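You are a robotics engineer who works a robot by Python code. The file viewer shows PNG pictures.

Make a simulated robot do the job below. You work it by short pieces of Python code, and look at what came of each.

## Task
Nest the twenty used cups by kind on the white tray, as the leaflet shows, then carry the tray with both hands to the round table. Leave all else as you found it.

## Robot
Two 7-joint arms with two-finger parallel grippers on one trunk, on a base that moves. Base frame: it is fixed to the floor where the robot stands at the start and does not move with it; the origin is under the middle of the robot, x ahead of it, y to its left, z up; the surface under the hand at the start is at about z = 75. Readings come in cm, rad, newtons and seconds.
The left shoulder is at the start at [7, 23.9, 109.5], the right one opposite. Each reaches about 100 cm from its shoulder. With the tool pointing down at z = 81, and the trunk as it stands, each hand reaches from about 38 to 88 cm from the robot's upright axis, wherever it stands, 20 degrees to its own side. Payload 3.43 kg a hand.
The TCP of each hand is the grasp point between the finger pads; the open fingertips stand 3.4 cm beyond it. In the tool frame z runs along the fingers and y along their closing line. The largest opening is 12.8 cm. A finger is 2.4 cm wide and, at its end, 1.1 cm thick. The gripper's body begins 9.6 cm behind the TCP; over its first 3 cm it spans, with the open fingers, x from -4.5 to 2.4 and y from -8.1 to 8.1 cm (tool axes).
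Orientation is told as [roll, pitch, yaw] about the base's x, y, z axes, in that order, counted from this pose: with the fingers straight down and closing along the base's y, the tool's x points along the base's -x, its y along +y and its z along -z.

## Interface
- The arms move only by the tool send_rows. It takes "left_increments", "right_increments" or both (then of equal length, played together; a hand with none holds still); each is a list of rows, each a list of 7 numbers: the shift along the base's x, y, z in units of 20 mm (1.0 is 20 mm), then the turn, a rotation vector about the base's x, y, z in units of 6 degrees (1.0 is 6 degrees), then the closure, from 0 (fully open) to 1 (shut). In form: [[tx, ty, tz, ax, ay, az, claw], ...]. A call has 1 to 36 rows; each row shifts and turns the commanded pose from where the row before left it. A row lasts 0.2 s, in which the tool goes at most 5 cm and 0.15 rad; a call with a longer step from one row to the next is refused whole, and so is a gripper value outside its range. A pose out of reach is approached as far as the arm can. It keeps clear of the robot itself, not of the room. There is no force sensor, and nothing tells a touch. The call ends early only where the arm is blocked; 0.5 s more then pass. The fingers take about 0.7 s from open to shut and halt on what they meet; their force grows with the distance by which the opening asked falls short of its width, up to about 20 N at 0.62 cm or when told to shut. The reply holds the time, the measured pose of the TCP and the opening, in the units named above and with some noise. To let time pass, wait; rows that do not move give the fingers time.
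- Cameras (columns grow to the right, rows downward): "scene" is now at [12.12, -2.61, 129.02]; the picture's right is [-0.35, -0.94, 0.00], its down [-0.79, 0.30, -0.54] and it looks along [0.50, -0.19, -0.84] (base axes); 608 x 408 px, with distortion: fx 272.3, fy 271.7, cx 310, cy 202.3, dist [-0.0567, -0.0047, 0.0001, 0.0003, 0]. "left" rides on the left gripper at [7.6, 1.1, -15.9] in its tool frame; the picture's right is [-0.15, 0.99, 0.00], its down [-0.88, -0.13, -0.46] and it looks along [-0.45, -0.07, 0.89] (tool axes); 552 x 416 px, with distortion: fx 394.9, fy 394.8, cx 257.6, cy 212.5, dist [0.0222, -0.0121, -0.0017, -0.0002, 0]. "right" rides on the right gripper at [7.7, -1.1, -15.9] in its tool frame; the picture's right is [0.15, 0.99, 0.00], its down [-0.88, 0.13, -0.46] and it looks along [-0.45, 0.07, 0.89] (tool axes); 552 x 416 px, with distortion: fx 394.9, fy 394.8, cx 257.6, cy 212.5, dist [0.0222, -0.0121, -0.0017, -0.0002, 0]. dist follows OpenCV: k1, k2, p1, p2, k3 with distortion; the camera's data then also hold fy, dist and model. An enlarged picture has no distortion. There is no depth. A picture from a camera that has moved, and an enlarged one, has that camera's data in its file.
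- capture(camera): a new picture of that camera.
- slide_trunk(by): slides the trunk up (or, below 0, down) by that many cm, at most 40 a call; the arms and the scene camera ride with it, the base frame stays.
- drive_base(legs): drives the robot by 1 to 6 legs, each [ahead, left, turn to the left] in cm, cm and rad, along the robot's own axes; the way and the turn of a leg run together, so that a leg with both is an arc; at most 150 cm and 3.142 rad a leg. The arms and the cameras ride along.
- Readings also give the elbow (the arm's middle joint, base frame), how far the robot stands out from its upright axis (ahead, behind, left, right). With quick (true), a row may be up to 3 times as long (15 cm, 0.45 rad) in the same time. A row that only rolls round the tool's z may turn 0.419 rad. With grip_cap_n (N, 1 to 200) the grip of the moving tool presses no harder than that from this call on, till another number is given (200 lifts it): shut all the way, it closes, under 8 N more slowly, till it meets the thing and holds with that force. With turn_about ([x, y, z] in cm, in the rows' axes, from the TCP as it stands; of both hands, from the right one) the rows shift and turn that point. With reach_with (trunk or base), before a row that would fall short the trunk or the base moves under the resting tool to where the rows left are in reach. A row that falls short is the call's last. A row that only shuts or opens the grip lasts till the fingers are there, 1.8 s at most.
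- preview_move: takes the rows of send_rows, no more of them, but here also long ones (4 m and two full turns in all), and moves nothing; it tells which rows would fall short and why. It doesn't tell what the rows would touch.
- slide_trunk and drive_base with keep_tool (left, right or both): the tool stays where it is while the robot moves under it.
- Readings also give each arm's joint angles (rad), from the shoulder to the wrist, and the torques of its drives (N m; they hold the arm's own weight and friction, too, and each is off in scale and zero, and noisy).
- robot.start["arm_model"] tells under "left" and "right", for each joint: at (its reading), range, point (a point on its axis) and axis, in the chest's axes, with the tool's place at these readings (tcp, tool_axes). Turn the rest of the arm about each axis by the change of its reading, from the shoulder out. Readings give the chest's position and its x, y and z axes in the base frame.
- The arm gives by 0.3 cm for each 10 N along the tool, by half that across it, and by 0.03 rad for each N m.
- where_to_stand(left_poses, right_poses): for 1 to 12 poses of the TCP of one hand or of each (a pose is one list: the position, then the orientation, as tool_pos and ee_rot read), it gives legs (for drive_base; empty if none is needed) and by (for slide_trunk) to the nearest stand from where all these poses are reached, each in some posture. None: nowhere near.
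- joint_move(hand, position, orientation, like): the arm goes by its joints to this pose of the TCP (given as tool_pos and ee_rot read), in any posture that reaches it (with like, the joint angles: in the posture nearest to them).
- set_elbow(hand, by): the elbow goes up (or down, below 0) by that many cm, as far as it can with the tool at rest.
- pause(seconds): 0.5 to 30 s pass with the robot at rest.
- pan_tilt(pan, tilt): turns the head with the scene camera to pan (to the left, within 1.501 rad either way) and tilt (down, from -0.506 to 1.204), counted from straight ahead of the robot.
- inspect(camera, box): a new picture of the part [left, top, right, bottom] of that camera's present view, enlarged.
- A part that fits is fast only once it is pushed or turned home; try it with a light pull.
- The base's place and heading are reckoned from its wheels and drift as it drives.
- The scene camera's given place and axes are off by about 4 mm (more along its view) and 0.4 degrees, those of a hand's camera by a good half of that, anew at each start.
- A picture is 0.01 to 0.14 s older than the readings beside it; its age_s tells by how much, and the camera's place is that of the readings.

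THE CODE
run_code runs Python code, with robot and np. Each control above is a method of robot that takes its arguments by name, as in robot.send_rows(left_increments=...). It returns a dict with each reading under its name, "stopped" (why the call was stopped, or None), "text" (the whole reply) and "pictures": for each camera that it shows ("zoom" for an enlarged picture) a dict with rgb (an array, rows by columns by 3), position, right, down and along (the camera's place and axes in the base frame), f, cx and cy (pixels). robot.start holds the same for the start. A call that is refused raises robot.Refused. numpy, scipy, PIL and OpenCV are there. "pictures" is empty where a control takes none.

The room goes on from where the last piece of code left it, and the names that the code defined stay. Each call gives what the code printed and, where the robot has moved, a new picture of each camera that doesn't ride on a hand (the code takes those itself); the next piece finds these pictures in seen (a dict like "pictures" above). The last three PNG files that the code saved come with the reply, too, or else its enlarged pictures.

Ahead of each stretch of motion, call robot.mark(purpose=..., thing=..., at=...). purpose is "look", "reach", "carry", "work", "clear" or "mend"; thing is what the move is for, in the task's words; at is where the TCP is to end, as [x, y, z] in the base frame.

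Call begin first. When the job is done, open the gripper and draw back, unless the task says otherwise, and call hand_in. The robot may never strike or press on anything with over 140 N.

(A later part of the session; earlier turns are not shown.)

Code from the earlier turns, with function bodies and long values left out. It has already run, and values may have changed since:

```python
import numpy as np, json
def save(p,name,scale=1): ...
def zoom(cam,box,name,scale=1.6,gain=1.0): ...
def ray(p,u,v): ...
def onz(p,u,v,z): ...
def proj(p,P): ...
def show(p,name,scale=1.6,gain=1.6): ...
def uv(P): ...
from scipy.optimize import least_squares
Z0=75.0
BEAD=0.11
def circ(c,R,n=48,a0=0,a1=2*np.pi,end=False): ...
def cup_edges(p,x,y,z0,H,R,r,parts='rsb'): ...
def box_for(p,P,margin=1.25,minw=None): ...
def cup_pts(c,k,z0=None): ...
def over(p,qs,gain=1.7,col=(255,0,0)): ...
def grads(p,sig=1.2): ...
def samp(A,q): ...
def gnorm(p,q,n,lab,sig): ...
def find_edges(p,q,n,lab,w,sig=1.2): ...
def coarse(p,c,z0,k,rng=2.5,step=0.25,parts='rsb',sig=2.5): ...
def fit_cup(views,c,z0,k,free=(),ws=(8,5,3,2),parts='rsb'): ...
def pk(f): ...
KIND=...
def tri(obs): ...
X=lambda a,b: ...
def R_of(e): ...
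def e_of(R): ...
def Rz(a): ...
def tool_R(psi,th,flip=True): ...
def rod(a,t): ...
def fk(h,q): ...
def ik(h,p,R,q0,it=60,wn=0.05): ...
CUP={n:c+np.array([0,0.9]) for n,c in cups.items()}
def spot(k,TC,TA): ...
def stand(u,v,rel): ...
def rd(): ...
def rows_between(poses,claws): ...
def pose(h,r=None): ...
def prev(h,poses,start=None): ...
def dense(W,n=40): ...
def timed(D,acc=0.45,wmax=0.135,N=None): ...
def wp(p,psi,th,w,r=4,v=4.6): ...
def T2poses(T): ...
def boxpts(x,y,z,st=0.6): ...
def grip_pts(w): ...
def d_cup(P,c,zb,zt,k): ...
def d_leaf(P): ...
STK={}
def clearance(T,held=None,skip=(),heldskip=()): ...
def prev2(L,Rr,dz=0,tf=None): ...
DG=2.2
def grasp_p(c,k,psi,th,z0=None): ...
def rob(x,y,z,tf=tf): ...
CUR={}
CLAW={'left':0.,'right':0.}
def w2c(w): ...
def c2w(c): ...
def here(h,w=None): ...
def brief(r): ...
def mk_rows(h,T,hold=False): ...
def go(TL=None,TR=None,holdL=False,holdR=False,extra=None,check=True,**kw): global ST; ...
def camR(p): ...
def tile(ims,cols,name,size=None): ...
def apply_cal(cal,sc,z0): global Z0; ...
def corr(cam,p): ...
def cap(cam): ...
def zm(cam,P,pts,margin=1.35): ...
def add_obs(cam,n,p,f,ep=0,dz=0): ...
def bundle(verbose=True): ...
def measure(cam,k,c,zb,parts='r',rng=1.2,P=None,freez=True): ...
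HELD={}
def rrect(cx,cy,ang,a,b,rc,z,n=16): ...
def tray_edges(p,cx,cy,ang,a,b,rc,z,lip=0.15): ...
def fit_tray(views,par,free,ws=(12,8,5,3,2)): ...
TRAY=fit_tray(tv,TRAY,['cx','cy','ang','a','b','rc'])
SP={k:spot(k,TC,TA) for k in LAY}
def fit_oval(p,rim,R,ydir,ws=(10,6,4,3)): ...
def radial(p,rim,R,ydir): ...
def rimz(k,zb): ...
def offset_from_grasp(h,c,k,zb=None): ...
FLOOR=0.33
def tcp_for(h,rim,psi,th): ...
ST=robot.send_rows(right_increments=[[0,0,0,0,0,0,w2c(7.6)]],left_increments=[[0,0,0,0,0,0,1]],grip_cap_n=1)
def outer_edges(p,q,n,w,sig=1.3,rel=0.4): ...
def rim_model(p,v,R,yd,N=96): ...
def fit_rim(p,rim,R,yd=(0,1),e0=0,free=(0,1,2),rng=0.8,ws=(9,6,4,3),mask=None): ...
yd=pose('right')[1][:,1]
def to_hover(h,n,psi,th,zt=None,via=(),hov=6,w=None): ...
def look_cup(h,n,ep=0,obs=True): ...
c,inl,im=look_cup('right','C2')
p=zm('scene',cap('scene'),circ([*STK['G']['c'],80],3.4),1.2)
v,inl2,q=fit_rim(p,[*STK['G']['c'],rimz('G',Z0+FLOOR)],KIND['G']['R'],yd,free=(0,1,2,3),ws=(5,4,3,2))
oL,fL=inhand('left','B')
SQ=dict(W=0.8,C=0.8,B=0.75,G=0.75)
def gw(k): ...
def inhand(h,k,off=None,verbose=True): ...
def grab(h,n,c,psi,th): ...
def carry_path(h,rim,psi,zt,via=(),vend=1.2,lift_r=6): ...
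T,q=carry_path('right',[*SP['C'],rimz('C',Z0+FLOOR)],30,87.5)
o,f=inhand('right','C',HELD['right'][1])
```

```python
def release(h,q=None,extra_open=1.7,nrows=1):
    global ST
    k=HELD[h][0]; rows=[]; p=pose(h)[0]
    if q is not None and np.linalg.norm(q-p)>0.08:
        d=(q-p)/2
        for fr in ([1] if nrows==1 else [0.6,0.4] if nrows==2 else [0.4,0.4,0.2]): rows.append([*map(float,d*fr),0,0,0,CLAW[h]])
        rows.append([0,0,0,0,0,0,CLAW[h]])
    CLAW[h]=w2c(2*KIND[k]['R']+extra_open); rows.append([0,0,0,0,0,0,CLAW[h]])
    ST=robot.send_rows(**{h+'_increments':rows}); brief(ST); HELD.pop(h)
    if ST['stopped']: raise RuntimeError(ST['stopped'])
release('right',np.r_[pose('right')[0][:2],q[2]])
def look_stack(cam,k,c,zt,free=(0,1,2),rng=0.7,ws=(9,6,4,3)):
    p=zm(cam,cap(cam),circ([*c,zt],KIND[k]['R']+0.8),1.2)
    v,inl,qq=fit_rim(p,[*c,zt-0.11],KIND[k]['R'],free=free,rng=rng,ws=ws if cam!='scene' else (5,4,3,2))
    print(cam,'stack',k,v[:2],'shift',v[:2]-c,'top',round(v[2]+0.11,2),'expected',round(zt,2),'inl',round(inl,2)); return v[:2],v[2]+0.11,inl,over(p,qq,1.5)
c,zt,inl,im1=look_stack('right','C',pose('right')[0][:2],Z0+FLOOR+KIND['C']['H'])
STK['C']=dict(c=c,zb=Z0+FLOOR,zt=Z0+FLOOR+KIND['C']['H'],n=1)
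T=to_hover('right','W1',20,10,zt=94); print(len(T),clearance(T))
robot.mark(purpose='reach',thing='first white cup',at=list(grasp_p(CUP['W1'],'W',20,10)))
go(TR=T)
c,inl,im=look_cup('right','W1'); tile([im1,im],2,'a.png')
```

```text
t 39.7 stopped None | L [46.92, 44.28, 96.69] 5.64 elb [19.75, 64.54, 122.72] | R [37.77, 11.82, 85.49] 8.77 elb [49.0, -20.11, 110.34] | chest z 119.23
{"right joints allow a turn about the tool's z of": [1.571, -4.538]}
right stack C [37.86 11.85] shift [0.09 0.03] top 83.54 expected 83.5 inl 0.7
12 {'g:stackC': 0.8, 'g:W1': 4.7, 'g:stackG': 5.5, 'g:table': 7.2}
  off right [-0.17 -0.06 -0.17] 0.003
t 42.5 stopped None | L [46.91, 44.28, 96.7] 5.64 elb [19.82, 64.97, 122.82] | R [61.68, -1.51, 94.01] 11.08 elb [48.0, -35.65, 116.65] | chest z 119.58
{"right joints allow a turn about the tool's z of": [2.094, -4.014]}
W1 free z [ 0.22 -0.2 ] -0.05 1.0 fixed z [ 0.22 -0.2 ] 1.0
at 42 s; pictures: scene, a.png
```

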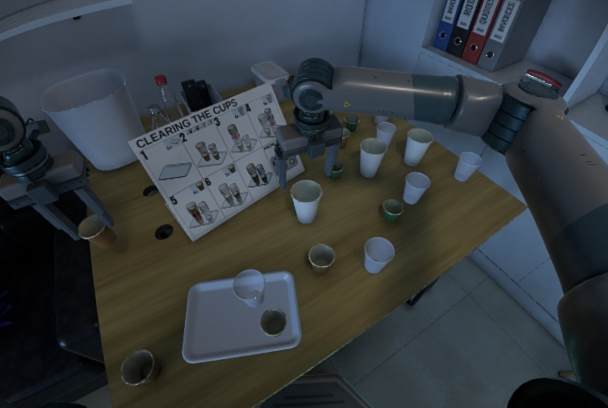

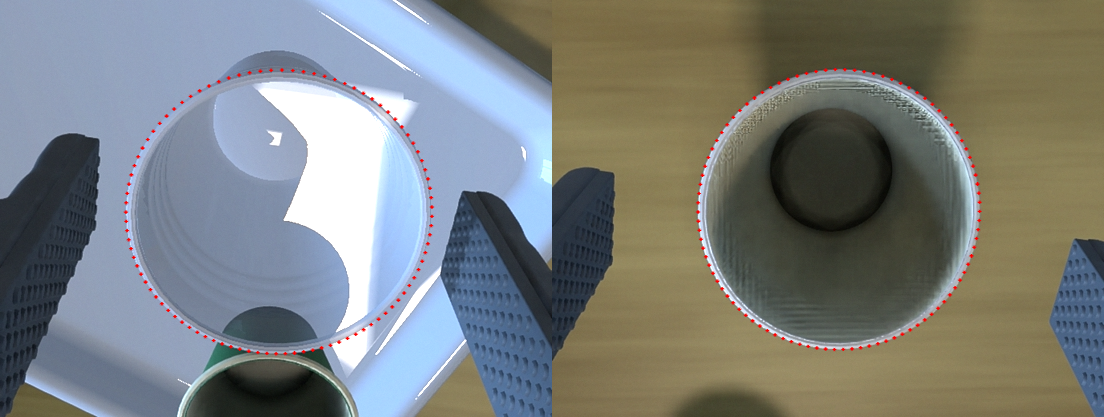

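```python
f=grab('right','W1',c,20,10); im1=f['im']
assert f['inl']>0.5 and ST['right_width']>gw('W')-0.1
T,q=carry_path('right',[*SP['W'],rimz('W',Z0+FLOOR)],35,86.5)
print(len(T),clearance(T,HELD['right']))
robot.mark(purpose='carry',thing='first white cup',at=list(q))
go(TR=T)
o,f=inhand('right','W',HELD['right'][1]); tile([im1,f['im'],np.clip(cap('right')['rgb']*1.6,0,255).astype(np.uint8)],3,'a.png')
```

```text
5 {'g:table': 9.7, 'g:G2': 11.9, 'g:B1': 13.2, 'g:leaflet': 15.3}
t 45.3 stopped None | L [46.92, 44.28, 96.7] 5.64 elb [19.82, 64.97, 122.82] | R [62.06, -1.61, 88.22] 8.08 elb [47.71, -35.39, 113.04] | chest z 119.58
{"right joints allow a turn about the tool's z of": [2.269, -4.014]}
right in hand free [-0.1   0.04  2.17] at given z [-0.11  0.04  2.21] expected [-0.01  0.    2.23] inl 0.95 width 8.08
16 {'g:stackC': 2.1, 'cup:stackC': 2.9, 'cup:B1': 9.3, 'cup:stackG': 9.7}
t 48.9 stopped None | L [46.91, 44.28, 96.7] 5.64 elb [19.79, 64.95, 122.7] | R [35.85, 21.73, 88.5] 7.52 elb [47.46, -10.7, 113.83] | chest z 119.44
{"right joints allow a turn about the tool's z of": [1.745, -4.538]}
right in hand free [0.77 0.23 2.24] at given z [0.73 0.24 2.36] expected [-0.01  0.    2.23] inl 0.09 width 7.52
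at 49 s; pictures: scene, a.png
```

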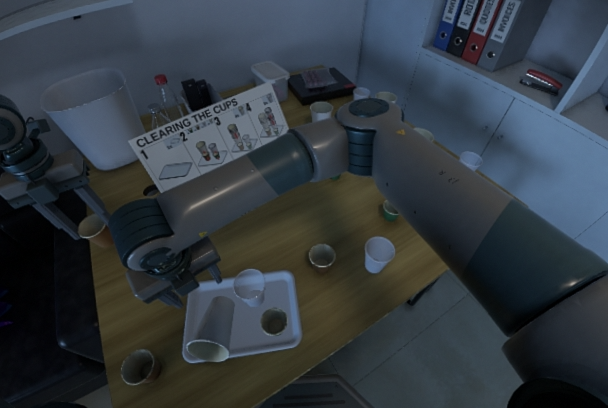

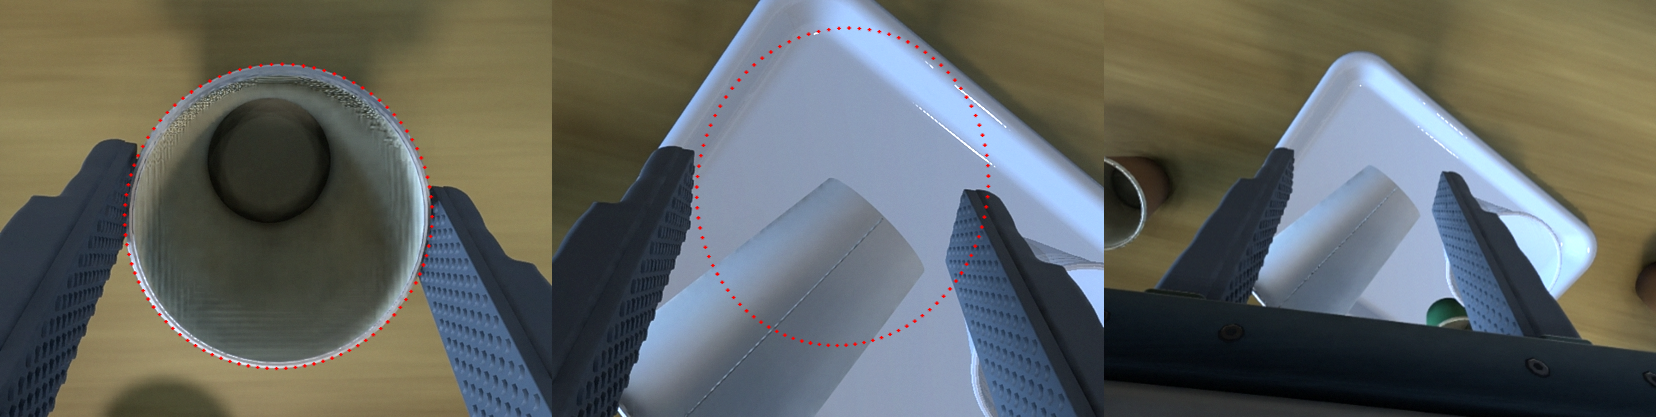

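```python
HELD.pop('right'); print(ST['text'])
P=cap('scene'); ZW=zm('scene',P,rrect(**TRAY),1.15); show(ZW,'a.png',2,1.6)
HW=cap('right'); show(HW,'b.png',2,1.4)
ZW2=zm('scene',P,np.array([[23,17,84],[40,27,75],[23,27,84],[40,17,75]]),1.1); show(ZW2,'c.png',2,1.6)
```

```text
time_s: 48.9
left_tool_pos: [46.91, 44.28, 96.7]
left_ee_rot: [0.006, 0.001, -2.707]
left_width: 5.64
left_joint angles: [1.89, 1.33, -1.909, 2.105, -1.522, 1.501, 1.196]
left_joint torques: [14.66, -7.82, 9.65, -1.11, 0.07, -0.09, 0.19]
left_elbow: [19.79, 64.95, 122.7]
right_tool_pos: [35.85, 21.73, 88.5]
right_ee_rot: [-0.001, 0.175, -2.531]
right_width: 7.52
right_joint angles: [1.443, -0.232, -1.689, 1.901, -1.895, 1.518, 1.541]
right_joint torques: [16.07, -0.99, 10.46, 1.93, -0.28, 0.12, -0.19]
right_elbow: [47.46, -10.7, 113.83]
right joints allow a turn about the tool's z of: [1.745, -4.538]
trunk travel left (down, up): [-67.5, 26.5]
robot x, y, heading: [-0.5, 0.02, 0.001]
stands out: [56.6, 29.9, 72.9, 30.8]
chest position: [0.39, 0.36, 119.44]
chest axes: [[1.0, 0.0, -0.0033], [0.0, 1.0, -0.0026], [0.0033, 0.0026, 1.0]]
head pan, tilt: [-0.049, 0.867]
at 49 s; pictures: a.png, b.png, c.png
```

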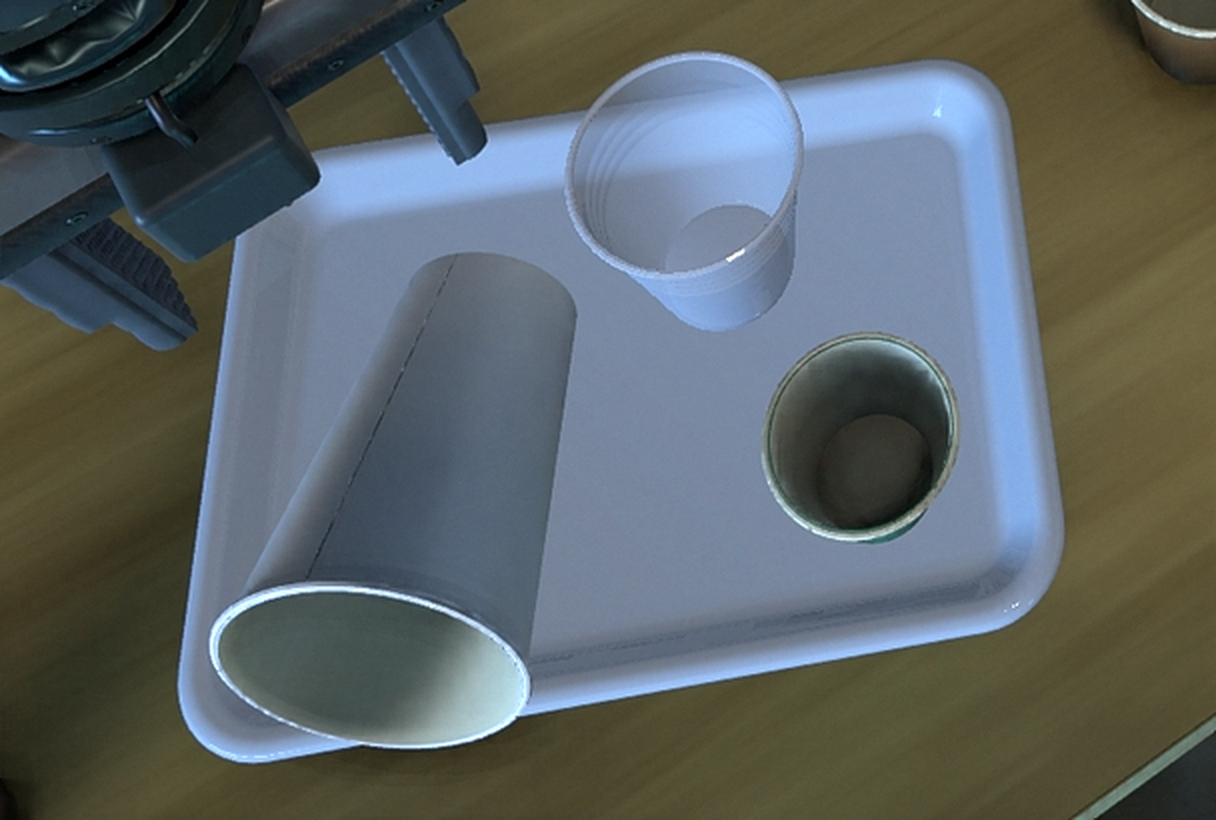

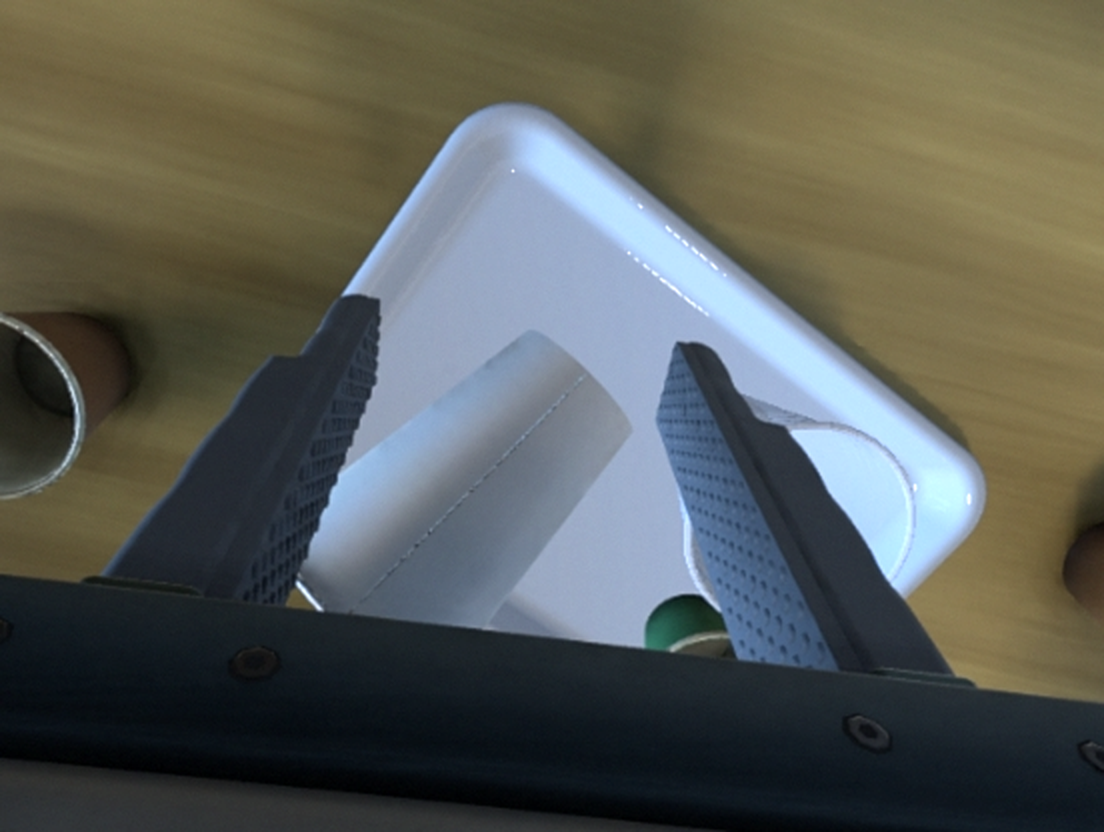

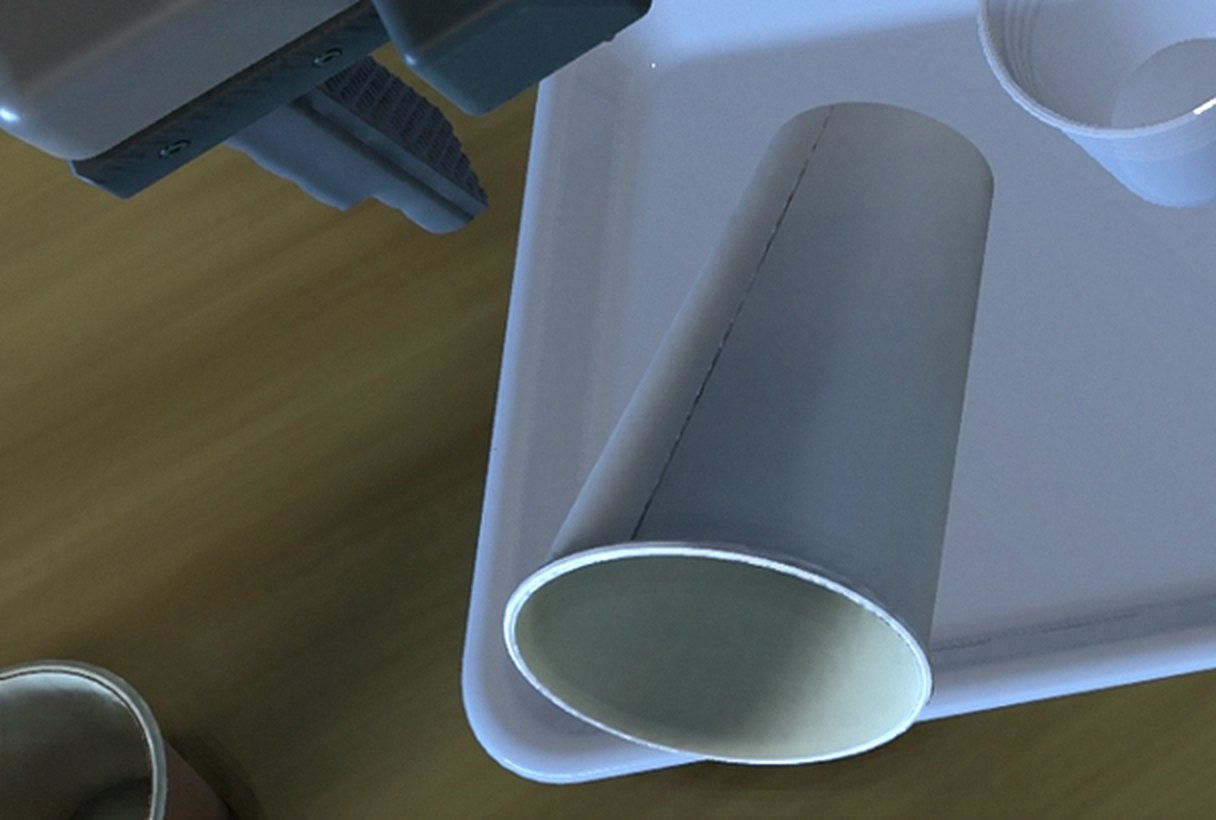

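```python
def axis_frame(a):
    a=a/np.linalg.norm(a); e1=np.cross(a,[0.3,1,0.1]); e1/=np.linalg.norm(e1); return a,e1,np.cross(a,e1)
def cone_edges(p,b,a,k,parts='rsb'):
    """b bottom centre, a axis towards mouth"""
    a,e1,e2=axis_frame(a); o=np.array(p['position']); H,R,r=k['H'],k['R'],k['r']; Rt=R-2*BEAD
    ring=lambda h,rad,t: b+a*h+np.outer(rad*np.cos(t),e1)+np.outer(rad*np.sin(t),e2)
    out=[];nor=[];lab=[]
    if 'r' in parts:
        t=np.linspace(0,2*np.pi,72,endpoint=False); P=ring(H-BEAD,R-BEAD,t); q=proj(p,P)
        tt=np.roll(q,-1,0)-np.roll(q,1,0); n=np.stack([tt[:,1],-tt[:,0]],1); n/=np.linalg.norm(n,axis=1)[:,None]; n*=np.sign(((q-q.mean(0))*n).sum(1))[:,None]
        out.append(q+n*(BEAD*p['f']/((P-o)@p['along']))[:,None]); nor.append(n); lab+=['r']*72
    d=o-b; dz=d@a; D=np.hypot(d@e1,d@e2); ph=np.arctan2(d@e2,d@e1); al=np.arccos(np.clip((r+(Rt-r)*dz/H)/D,-.97,.97))
    if 's' in parts:
        for s in (1,-1):
            h=np.linspace(0.06,0.8,20); P=b+np.outer(h*H,a)+np.outer(r+(Rt-r)*h,e1*np.cos(ph+s*al)+e2*np.sin(ph+s*al)); q=proj(p,P); t=q[-1]-q[0]; n=np.array([t[1],-t[0]])/np.linalg.norm(t)
            n*=np.sign((q.mean(0)-proj(p,b+a*0.43*H)[0])@n); out.append(q); nor.append(np.tile(n,(20,1))); lab+=['s']*20
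    if 'b' in parts:
        t=np.linspace(ph-al*.9,ph+al*.9,20) if dz>0 else np.linspace(ph+al*1.1,ph+2*np.pi-al*1.1,20)
        q=proj(p,ring(0,r,t)); tt=np.gradient(q,axis=0); n=np.stack([tt[:,1],-tt[:,0]],1); n/=np.linalg.norm(n,axis=1)[:,None]; n*=np.sign(((q-proj(p,b))*n).sum(1))[:,None]
        out.append(q); nor.append(n); lab+=['b']*20
    return np.vstack(out),np.vstack(nor),np.array(lab)
def fit_cone(views,b,a,k,ws=(20,12,8,5,3,2)):
    a0,e1,e2=axis_frame(np.array(a,float)); v=np.r_[b,0,0].astype(float); A=lambda v:a0+v[3]*e1+v[4]*e2
    for w in ws:
        T=[]
        for p,parts in views:
            q,n,lab=cone_edges(p,v[:3],A(v),k,parts); e,wt=find_edges(p,q,n,np.array(['s']*len(q)) if w<100 else lab,w); T.append((p,parts,e,n,wt))
        s=least_squares(lambda v:np.concatenate([((cone_edges(p,v[:3],A(v),k,pa)[0]-e)*n).sum(1)*wt for p,pa,e,n,wt in T]),v,loss='cauchy',f_scale=max(.6,w/4)); v=s.x
    wt=np.concatenate([t[4] for t in T]); a=A(v)/np.linalg.norm(A(v))
    return v[:3],a,float(np.mean((np.abs(s.fun)<wt)&(wt>0)))
rim0=onz(ZW2,718/2,653/2,80.7); b0=onz(ZW2,878/2,180/2,77.8); print(rim0,b0,np.linalg.norm(rim0-b0))
ZH=zm('right',HW,np.array([[24,17,84],[38,25,75],[24,27,84],[38,17,75]]),1.0)
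b,a,inl=fit_cone([(ZW2,'rsb'),(ZW,'rsb')],b0,rim0-b0,KIND['W']); print(b,a,inl)
b,a,inl=fit_cone([(ZW2,'rsb'),(ZW,'rsb'),(ZH,'sb')],b,a,KIND['W'],ws=(8,5,3,2)); print(b,a,inl,'mouth',b+a*KIND['W']['H'],'elev',np.degrees(np.arcsin(a[2])),'heading',np.degrees(np.arctan2(a[1],a[0])))
tile([over(p,cone_edges(p,b,a,KIND['W'])[0],1.5) for p in (ZW2,ZH)],2,'a.png')
for k in 'CG': look_stack('scene',k,STK[k]['c'],STK[k]['zt'])
```

```text
[25.3  19.64 80.7 ] [35.7  18.82 77.8 ] 10.829974108564672
[35.83 18.73 78.08] [-0.97  0.07  0.24] 0.6628787878787878
[35.92 18.8  77.82] [-0.97  0.08  0.24] 0.5895061728395061 mouth [25.08 19.66 80.5 ] elev 13.839806740597806 heading 175.4685927630511
scene stack C [37.87 12.02] shift [0.02 0.17] top 83.53 expected 83.5 inl 0.86
scene stack G [30.84  6.8 ] shift [-0.13  0.11] top 80.22 expected 80.08 inl 0.97
at 49 s; pictures: a.png
```

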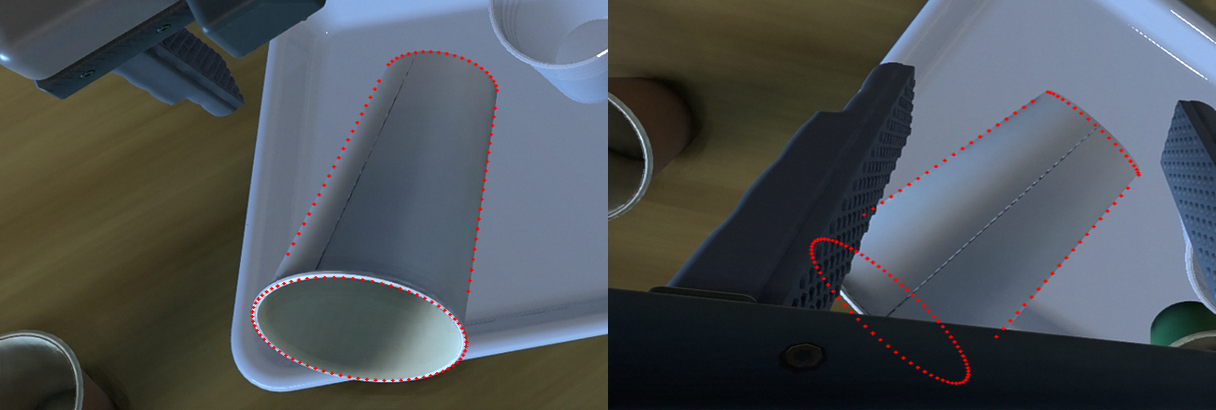

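```python
LB,LA=b.copy(),a.copy(); lpsi=np.degrees(np.arctan2(a[1],a[0])); lel=np.degrees(np.arcsin(a[2]))
HG=7.3
def mend_plan(th0,psi1,pe=1.2):
    A=LB+LA*HG; g=A-tool_R(lpsi,-th0)[:,2]*pe; th1=90-lel-th0
    A1=np.array([*SP['W'],Z0+FLOOR+HG]); q=A1-tool_R(psi1,th1)[:,2]*pe
    hv=g-tool_R(lpsi,-th0)[:,2]*7
    T1=timed(dense([here('right'),wp([33,20.5,92],100,0,10,r=4),wp(hv,lpsi,-th0,10)]))
    T2=timed(dense([wp(hv,lpsi,-th0,10),wp(g,lpsi,-th0,9.4,v=2)]))
    T3=timed(dense([wp(g,lpsi,-th0,7),wp(g+[1,0,7],lpsi,-th0+8,7,r=4),wp([*q[:2],q[2]+8],psi1,th1,7,r=4),wp(q+[0,0,3],psi1,th1,7)]))
    T4=timed(dense([wp(q+[0,0,3],psi1,th1,7),wp(q,psi1,th1,7,v=1.5)]))
    return T1,T2,T3,T4
for th0 in (10,20,30):
    for psi1 in (50,70,90,110):
        Ts=mend_plan(th0,psi1); X=np.vstack([Ts[0][::3],Ts[0][-1:],Ts[1][-1:],Ts[2][2::2],Ts[2][-1:],Ts[3][-1:]])
        print(th0,psi1,[len(t) for t in Ts],prev2([],[(x[:3],x[3],x[4]) for x in X[1:]])[:150],clearance(Ts[3]),clearance(Ts[1]) if psi1==50 else '')
```

```text
10 50 [22, 5, 24, 4] right hand would fall short: row 19, 20, 21, 22 (row 19: joint 5 at its end (1 is at the shoulder); short by 0.7 cm and 0.209 rad; another posture of  {'g:stackC': -0.6, 'g:stackG': 2.7, 'g:table': 5.6, 'g:B3': 9.1} {'g:table': 2.3, 'g:stackG': 3.5, 'g:stackC': 5.4, 'g:B3': 5.5}
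10 70 [22, 5, 21, 4] every row is in reach {'g:stackC': -0.6, 'g:stackG': 3.1, 'g:table': 5.6, 'g:B1': 8.6} 
10 90 [22, 5, 19, 4] every row is in reach {'g:stackC': -1.8, 'g:stackG': 2.8, 'g:table': 5.6, 'g:B1': 6.7} 
10 110 [22, 5, 17, 4] every row is in reach {'g:stackC': -1.8, 'g:stackG': 2.7, 'g:table': 5.6, 'g:B1': 7.0} 
20 50 [22, 5, 24, 4] right hand would fall short: row 7, 8, 20, 21, 22 (row 7: joint 2, 6 at its end (1 is at the shoulder); short by 0.7 cm and 0.105 rad; another posture {'g:stackC': 0.2, 'g:stackG': 4.8, 'g:table': 5.4, 'g:B3': 9.2} {'g:table': 2.2, 'g:stackG': 3.7, 'g:stackC': 5.0, 'g:B3': 5.2}
20 70 [22, 5, 21, 4] right hand would fall short: row 7, 8 (row 7: joint 2, 6 at its end (1 is at the shoulder); short by 0.7 cm and 0.105 rad; another posture of the arm  {'g:stackC': 0.9, 'g:stackG': 5.0, 'g:table': 5.4, 'g:B3': 9.2} 
20 90 [22, 5, 19, 4] right hand would fall short: row 7, 8 (row 7: joint 2, 6 at its end (1 is at the shoulder); short by 0.7 cm and 0.105 rad; another posture of the arm  {'g:stackC': 1.3, 'g:stackG': 4.8, 'g:table': 5.4, 'g:B3': 9.3} 
20 110 [22, 5, 17, 4] right hand would fall short: row 7, 8 (row 7: joint 2, 6 at its end (1 is at the shoulder); short by 0.7 cm and 0.105 rad; another posture of the arm  {'g:stackC': 1.3, 'g:stackG': 4.8, 'g:table': 5.4, 'g:B3': 10.2} 
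30 50 [23, 5, 24, 4] right hand would fall short: row 6, 7, 8, 9 (row 6: joint 2, 6 at its end (1 is at the shoulder); short by 2.7 cm and 0.384 rad; another posture of th {'g:stackC': 0.8, 'g:table': 5.2, 'g:stackG': 6.8, 'g:B3': 9.2} {'g:table': 2.1, 'g:stackG': 3.8, 'g:stackC': 4.7, 'g:B3': 4.8}
30 70 [23, 5, 21, 4] right hand would fall short: row 6, 7, 8, 9 (row 6: joint 2, 6 at its end (1 is at the shoulder); short by 2.7 cm and 0.384 rad; another posture of th {'g:stackC': 1.7, 'g:table': 5.2, 'g:stackG': 7.1, 'g:B3': 9.2} 
30 90 [23, 5, 19, 4] right hand would fall short: row 6, 7, 8, 9 (row 6: joint 2, 6 at its end (1 is at the shoulder); short by 2.7 cm and 0.384 rad; another posture of th {'g:stackC': 2.8, 'g:table': 5.2, 'g:stackG': 6.8, 'g:B3': 9.3} 
30 110 [23, 5, 17, 4] right hand would fall short: row 6, 7, 8, 9 (row 6: joint 2, 6 at its end (1 is at the shoulder); short by 2.7 cm and 0.384 rad; another posture of th {'g:stackC': 2.8, 'g:table': 5.2, 'g:stackG': 6.7, 'g:B3': 10.2}
at 49 s; pictures: scene
```

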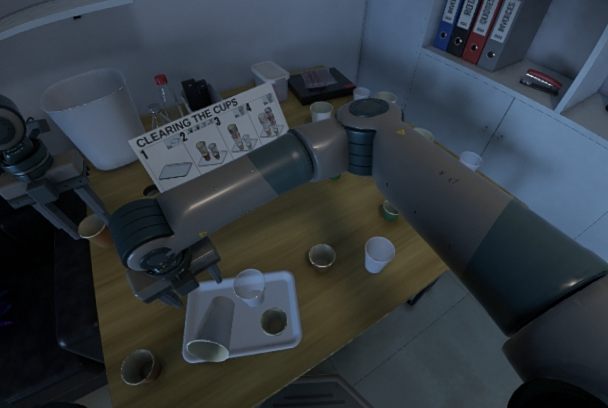

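```python
HG=8.2
def mend_plan(th0,psi1,pe=1.2):
    A=LB+LA*HG; g=A-tool_R(lpsi,-th0)[:,2]*pe; th1=90-lel-th0
    A1=np.array([*SP['W'],Z0+FLOOR+HG]); q=A1-tool_R(psi1,th1)[:,2]*pe
    hv=g+[0,0,6]
    T1=timed(dense([here('right'),wp([33,20.5,91.5],100,3,10.2,r=4),wp(hv+[0.5,0,2.5],lpsi-10,-th0+5,10.2,r=1.5),wp(hv,lpsi,-th0,10.2)]))
    T2=timed(dense([wp(hv,lpsi,-th0,10.2),wp(g,lpsi,-th0,9.8,v=2)]))
    T3=timed(dense([wp(g,lpsi,-th0,7),wp(g+[1,0,7],lpsi,-th0+8,7,r=4),wp([*q[:2],q[2]+7],psi1,th1,7,r=4),wp(q+[0,0,3],psi1,th1,7)]))
    T4=timed(dense([wp(q+[0,0,3],psi1,th1,7),wp(q,psi1,th1,7,v=1.5)]))
    return T1,T2,T3,T4
for th0 in (15,18,21):
    for psi1 in (85,100):
        Ts=mend_plan(th0,psi1); X=np.vstack([Ts[0][::2],Ts[0][-1:],Ts[1][-1:],Ts[2][1:],Ts[3][-1:]])
        print(th0,psi1,[len(t) for t in Ts],prev2([],[(x[:3],x[3],x[4]) for x in X[1:]])[:150],clearance(Ts[3]),clearance(Ts[0]))
```

```text
15 85 [22, 5, 20, 4] every row is in reach {'g:stackC': 1.2, 'g:stackG': 4.8, 'g:table': 6.4, 'g:B1': 8.8} {'g:stackC': 2.4, 'g:stackG': 5.4, 'g:B3': 6.3, 'g:table': 8.4}
15 100 [22, 5, 18, 4] every row is in reach {'g:stackC': 1.2, 'g:stackG': 4.6, 'g:table': 6.4, 'g:B1': 9.4} {'g:stackC': 2.4, 'g:stackG': 5.4, 'g:B3': 6.3, 'g:table': 8.4}
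18 85 [22, 5, 20, 4] every row is in reach {'g:stackC': 1.8, 'g:stackG': 5.4, 'g:table': 6.3, 'g:B3': 9.4} {'g:stackC': 2.4, 'g:stackG': 5.4, 'g:B3': 6.3, 'g:table': 8.4}
18 100 [22, 5, 18, 4] every row is in reach {'g:stackC': 1.8, 'g:stackG': 5.3, 'g:table': 6.3, 'g:B3': 9.8} {'g:stackC': 2.4, 'g:stackG': 5.4, 'g:B3': 6.3, 'g:table': 8.4}
21 85 [22, 5, 20, 4] every row is in reach {'g:stackC': 2.4, 'g:stackG': 6.0, 'g:table': 6.3, 'g:B3': 9.4} {'g:stackC': 2.4, 'g:stackG': 5.5, 'g:B3': 6.4, 'g:table': 8.4}
21 100 [22, 5, 18, 4] every row is in reach {'g:stackC': 2.4, 'g:stackG': 5.9, 'g:table': 6.3, 'g:B3': 9.8} {'g:stackC': 2.4, 'g:stackG': 5.5, 'g:B3': 6.4, 'g:table': 8.4}
at 49 s; pictures: scene
```

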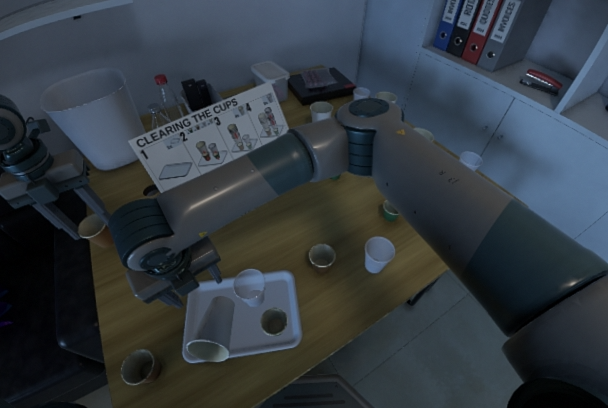

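```python
TH0=19; PSI1=95; Ts=mend_plan(TH0,PSI1)
robot.mark(purpose='mend',thing='fallen white cup',at=list(Ts[1][-1][:3]))
go(TR=Ts[0],grip_cap_n=3)
HW=cap('right'); ZH=zm('right',HW,np.array([[24,14,84],[37,24,75],[24,25,84],[37,14,75]]),1.05)
b,a,inl=fit_cone([(ZW2,'rsb'),(ZH,'rsb')],LB,LA,KIND['W'],ws=(10,6,4,3,2)); print(b,a,inl,'mouth',b+a*KIND['W']['H'],'elev',np.degrees(np.arcsin(a[2])),'heading',np.degrees(np.arctan2(a[1],a[0])))
tile([over(ZH,cone_edges(ZH,b,a,KIND['W'])[0],1.5),over(HW,cone_edges(HW,LB,LA,KIND['W'])[0],1.5)],2,'a.png')
```

```text
off right [-0.12 -0.09  0.23] 0.007
t 53.7 stopped None | L [46.92, 44.27, 96.7] 5.64 elb [19.87, 64.49, 122.78] | R [27.47, 19.37, 87.15] 10.14 elb [43.77, -3.84, 109.58] | chest z 119.38
{"right joints allow a turn about the tool's z of": [3.665, -0.175]}
[35.84 18.74 77.93] [-0.96  0.07  0.26] 0.5795454545454546 mouth [25.05 19.58 80.8 ] elev 14.839376089336106 heading 175.55503711457345
at 54 s; pictures: scene, a.png
```

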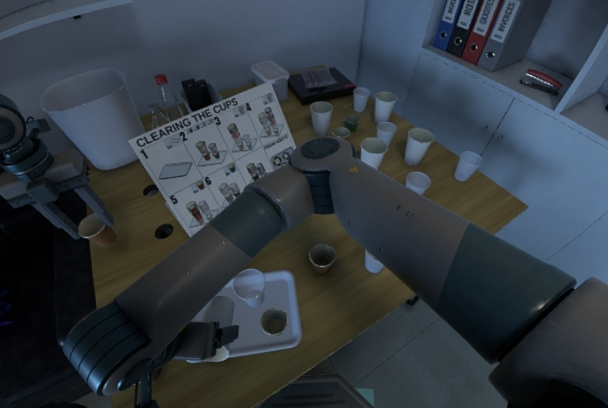

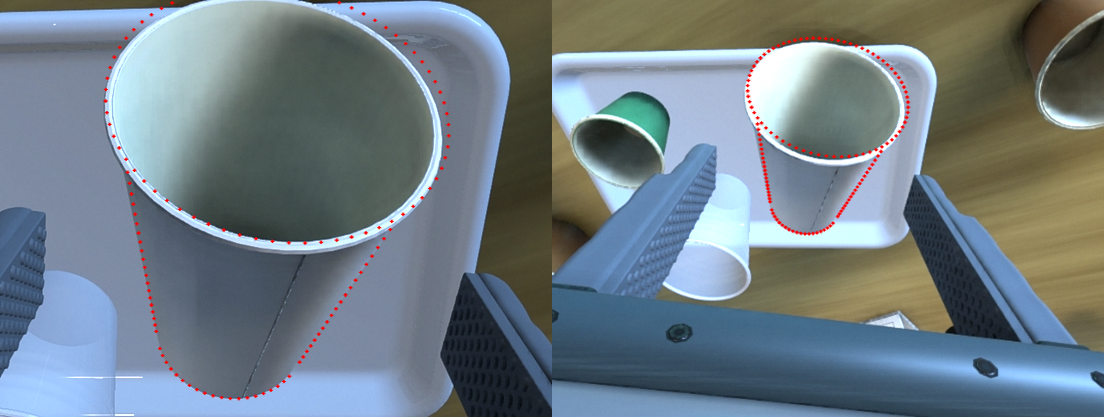

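```python
def w2c(w): return round(float(np.clip(1-w/12.82,0,1)),4)
_mk=mk_rows
def mk_rows(h,T,hold=False):
    rows=_mk(h,T,False)
    if hold or h in HELD:
        for r_ in rows: r_[6]=CLAW[h]
    return rows
LB=np.array([35.9,18.75,77.9]); LA=np.array([25.2,19.55,80.7])-LB; LA/=np.linalg.norm(LA); lel=np.degrees(np.arcsin(LA[2]))
g=LB+LA*HG-tool_R(lpsi,-TH0)[:,2]*1.2
T=timed(dense([here('right'),wp(g,lpsi,-TH0,9.8,v=2)])); print(g,clearance(T))
go(TR=T,extra={'right':w2c(6.2)},grip_cap_n=3)
p,R=pose('right'); HELD['right']=('W',R.T@(LB+LA*KIND['W']['H']-p)); AXT=R.T@LA; BT=R.T@(LB-p)
ST=robot.pause(seconds=0.6); brief(ST)
HW=cap('right'); tile([over(HW,cone_edges(HW,LB,LA,KIND['W'])[0],1.5)],1,'a.png',(1104,832))
```

```text
[27.6  19.37 81.11] {'g:table': 2.6, 'g:stackG': 3.8, 'g:B3': 4.8, 'g:stackC': 5.2}
t 56.8 stopped None | L [46.92, 44.28, 96.7] 5.64 elb [19.87, 64.49, 122.78] | R [27.64, 19.42, 80.9] 7.76 elb [43.27, -4.3, 106.84] | chest z 119.38
{"right joints allow a turn about the tool's z of": [3.84, -2.269]}
t 57.4 stopped None | L [46.92, 44.28, 96.7] 5.64 elb [19.87, 64.49, 122.78] | R [27.62, 19.42, 80.91] 7.55 elb [43.27, -4.3, 106.84] | chest z 119.38
at 57 s; pictures: scene, a.png
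```

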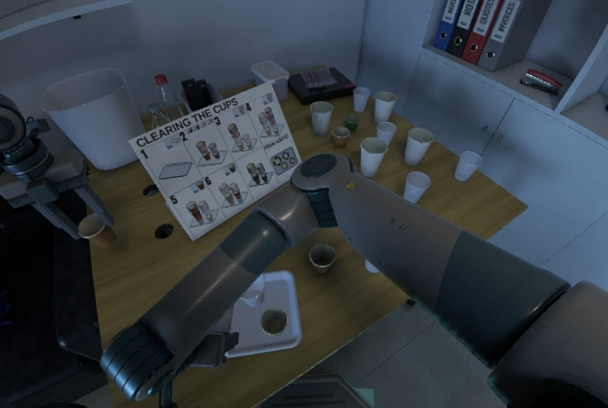

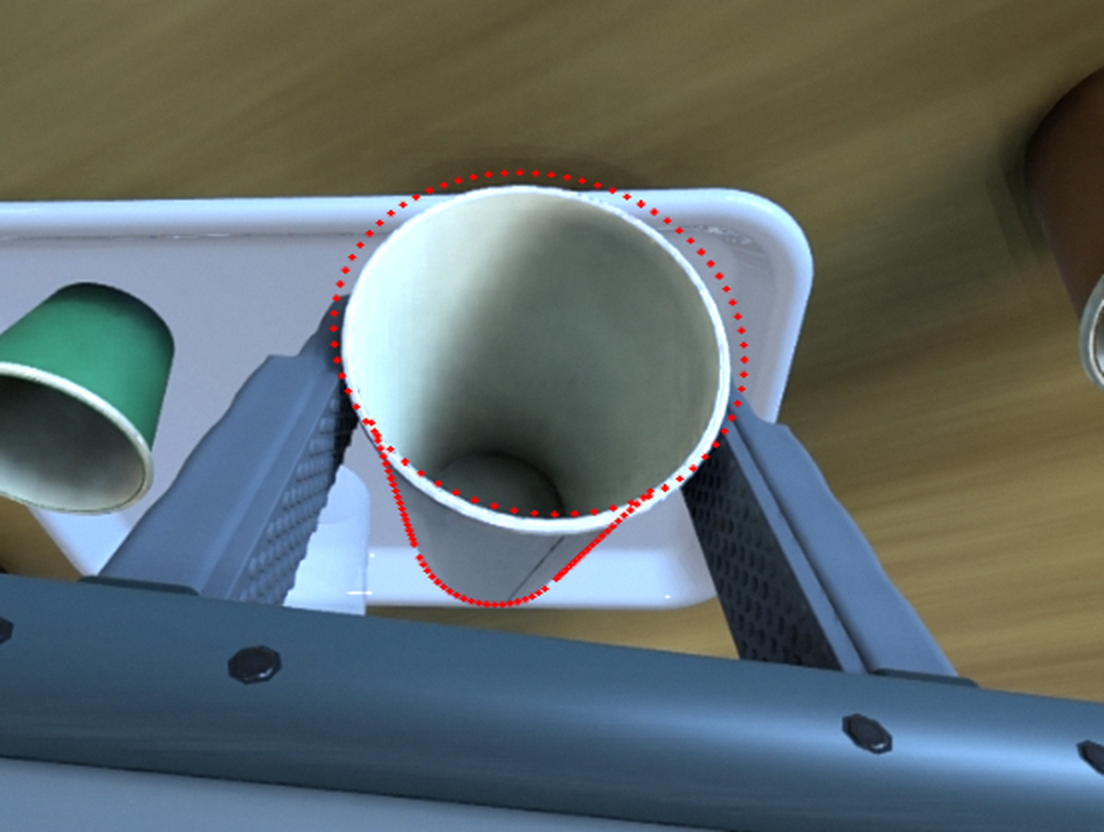

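```python
for i in range(2):
    ST=robot.pause(seconds=0.5); print(ST['time_s'],ST['right_width'],ST['left_width'])
HW=cap('right'); tile([over(HW,cone_edges(HW,LB,LA,KIND['W'])[0],1.5)],1,'a.png',(1104,832))
```

```text
57.9 7.42 5.64
58.4 7.36 5.64
at 58 s; pictures: scene, a.png
```

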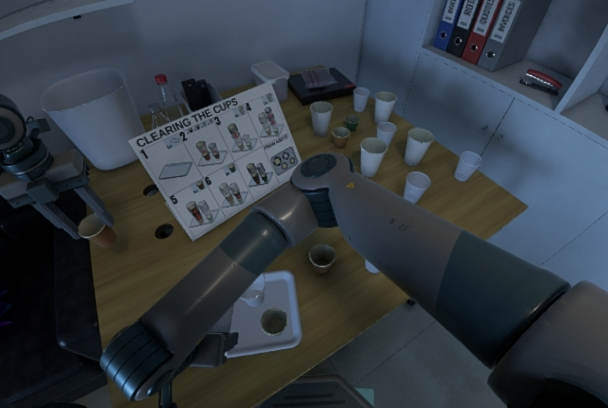

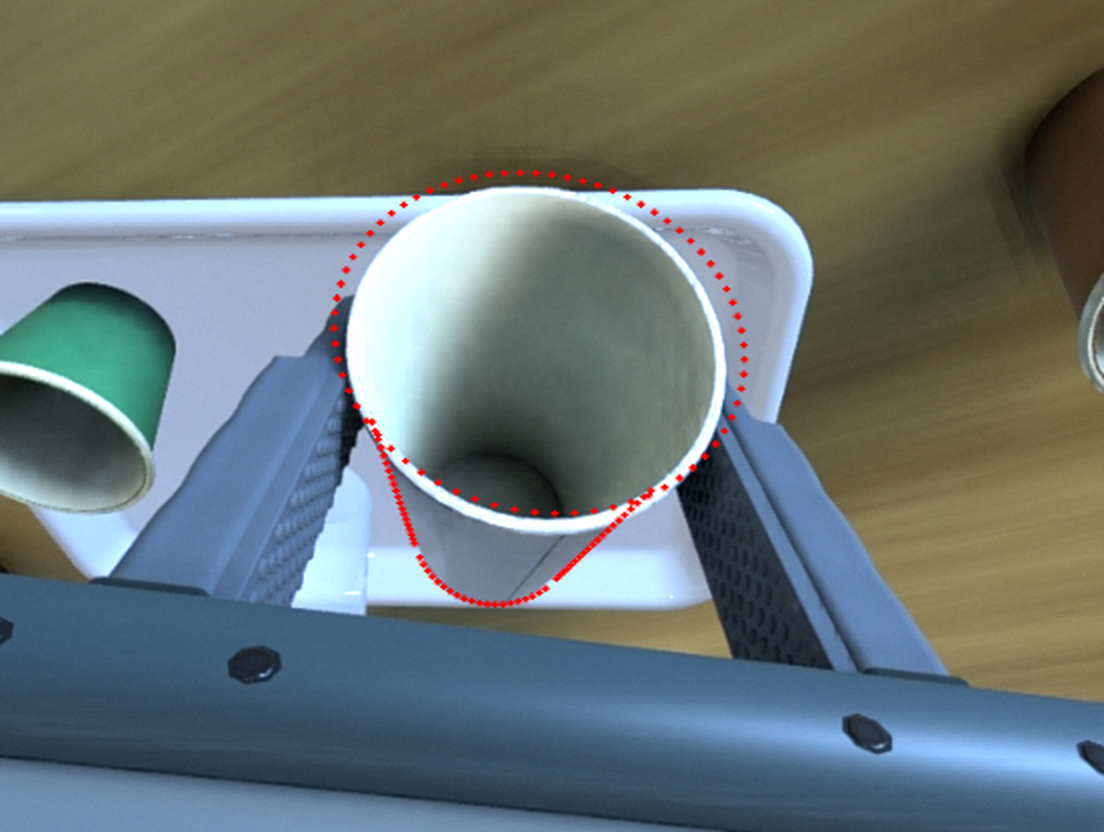

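```python
th1=90-lel-TH0
def mend_target(psi,th,dz=0):
    R=tool_R(psi,th); return np.array([*SP['W'],Z0+FLOOR+dz])-R@BT
q=mend_target(PSI1,th1); print(q,th1,tool_R(PSI1,th1)@AXT)
g=pose('right')[0]
T=timed(dense([here('right'),wp(g+[0.8,0,7],lpsi,-TH0+8,7,r=4,v=2.5),wp([*q[:2],q[2]+6.5],PSI1,th1,7,r=3),wp(q+[0,0,2.5],PSI1,th1,7,v=2.5)]),wmax=0.11)
# clearance of the held cup
mn={}
for x in T:
    R=tool_R(x[3],x[4]); bb=x[:3]+R@BT; aa,e1,e2=axis_frame(R@AXT); t=np.linspace(0,6.28,24)
    Q=np.vstack([bb+aa*KIND['W']['H']*f+np.outer(np.cos(t),e1*(2.66+1.58*f))+np.outer(np.sin(t),e2*(2.66+1.58*f)) for f in (0,.3,.6,1)])
    for n,s in STK.items(): mn[n]=min(mn.get(n,99),d_cup(Q,s['c'],s['zb'],s['zt'],KIND[n]))
    mn.setdefault('z',[]).append(round(Q[:,2].min(),1))
print(len(T),mn,clearance(T))
robot.mark(purpose='mend',thing='fallen white cup',at=list(q))
go(TR=T)
p,R=pose('right'); b0=p+R@BT; a0=R@AXT
HW=cap('right'); P=cap('scene'); ZS_=zm('scene',P,cup_pts(b0,KIND['W'],b0[2]),1.3)
tile([over(HW,cone_edges(HW,b0,a0,KIND['W'])[0],1.5),over(ZS_,cone_edges(ZS_,b0,a0,KIND['W'])[0],1.5)],2,'a.png',(828,624))
```

```text
[36.18 21.02 84.04] 56.374602372467734 [-0.  0.  1.]
22 {'G': np.float64(6.047828924377764), 'C': np.float64(-0.12582402706297646), 'z': [np.float64(75.4), np.float64(76.8), np.float64(79.0), np.float64(79.7), np.float64(79.9), np.float64(80.0), np.float64(80.1), np.float64(80.1), np.float64(80.1), np.float64(80.0), np.float64(80.0), np.float64(80.0), np.float64(80.1), np.float64(80.2), np.float64(80.3), np.float64(80.4), np.float64(80.5), np.float64(80.5), np.float64(80.4), np.float64(80.0), np.float64(78.9), np.float64(77.8)]} {'g:table': 2.4, 'g:stackC': 4.6, 'g:stackG': 5.4, 'g:B3': 6.2}
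t 63.2 stopped None | L [46.91, 44.28, 96.7] 5.64 elb [19.87, 64.49, 122.78] | R [36.12, 20.97, 86.68] 7.23 elb [35.43, -30.34, 87.69] | chest z 119.32
{"right joints allow a turn about the tool's z of": [2.443, -4.014]}
at 63 s; pictures: scene, a.png
```

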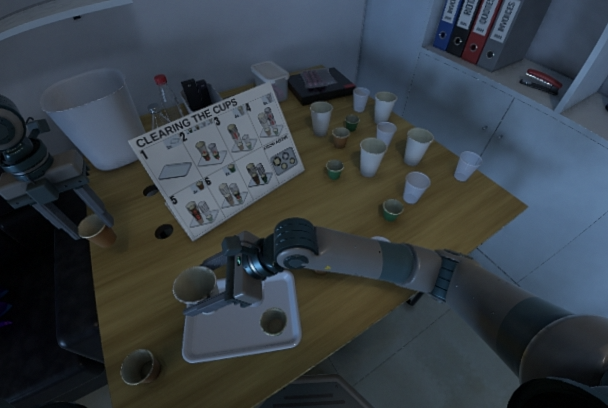

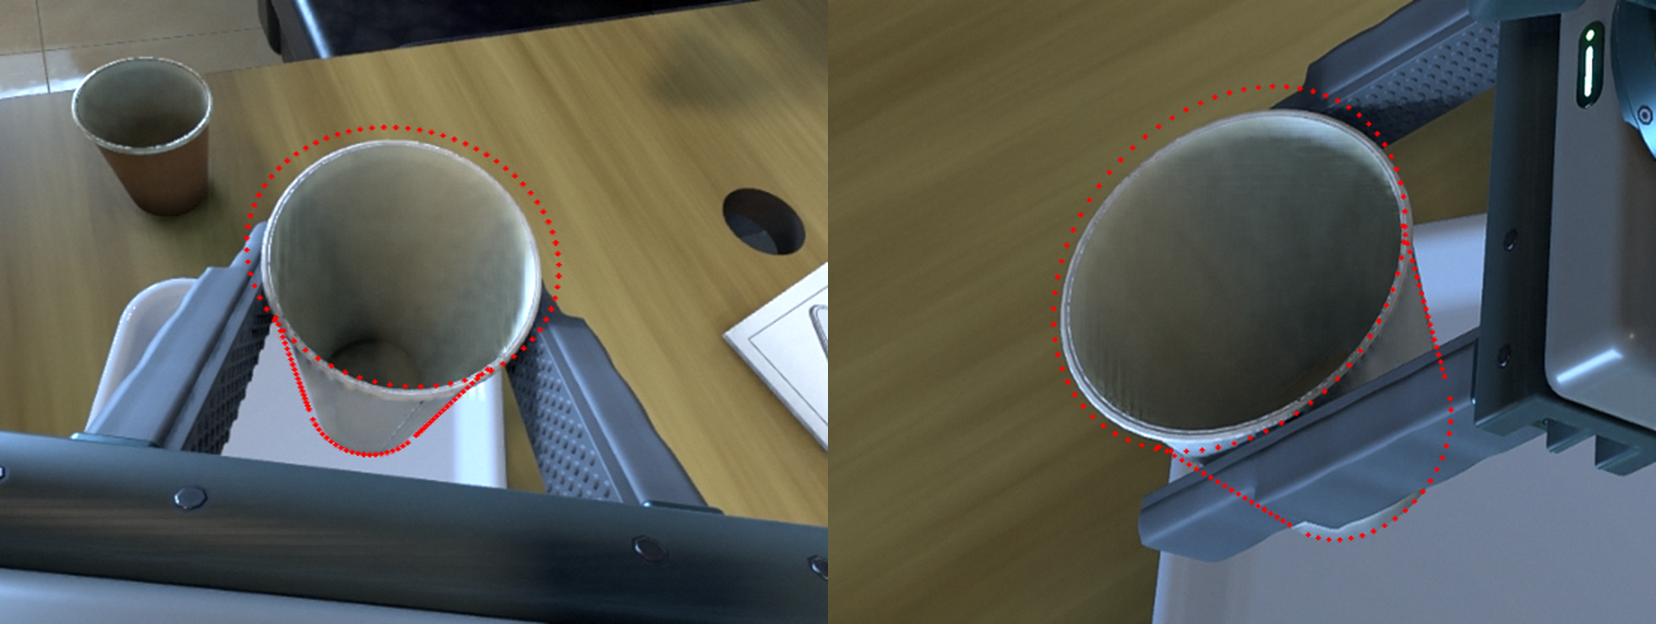

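```python
T=timed(dense([here('right'),wp(q+[0,0,0.12],PSI1,th1,7,v=1.0)])); print(clearance(T))
go(TR=T,extra={'right':w2c(10.4)}); HELD.pop('right')
c0=SP['W']; HW=cap('right')
c,zt,inl,im1=look_stack('right','W',c0,Z0+FLOOR+KIND['W']['H'])
c2,zt2,inl2,im2=look_stack('scene','W',c0,Z0+FLOOR+KIND['W']['H'])
tile([im1,im2,np.clip(HW['rgb']*1.5,0,255).astype(np.uint8)],3,'a.png')
```

```text
{'g:stackC': 2.2, 'g:stackG': 5.7, 'g:table': 6.3, 'g:B3': 9.5}
t 64.0 stopped None | L [46.91, 44.28, 96.7] 5.64 elb [19.87, 64.49, 122.78] | R [36.27, 20.98, 84.04] 10.34 elb [34.38, -30.64, 86.89] | chest z 119.32
{"right joints allow a turn about the tool's z of": [2.618, -4.014]}
right stack W [36.18 21.95] shift [0.09 0.13] top 86.37 expected 86.47 inl 0.64
scene stack W [36.32 22.34] shift [0.23 0.51] top 85.65 expected 86.47 inl 0.9
at 64 s; pictures: scene, a.png
```

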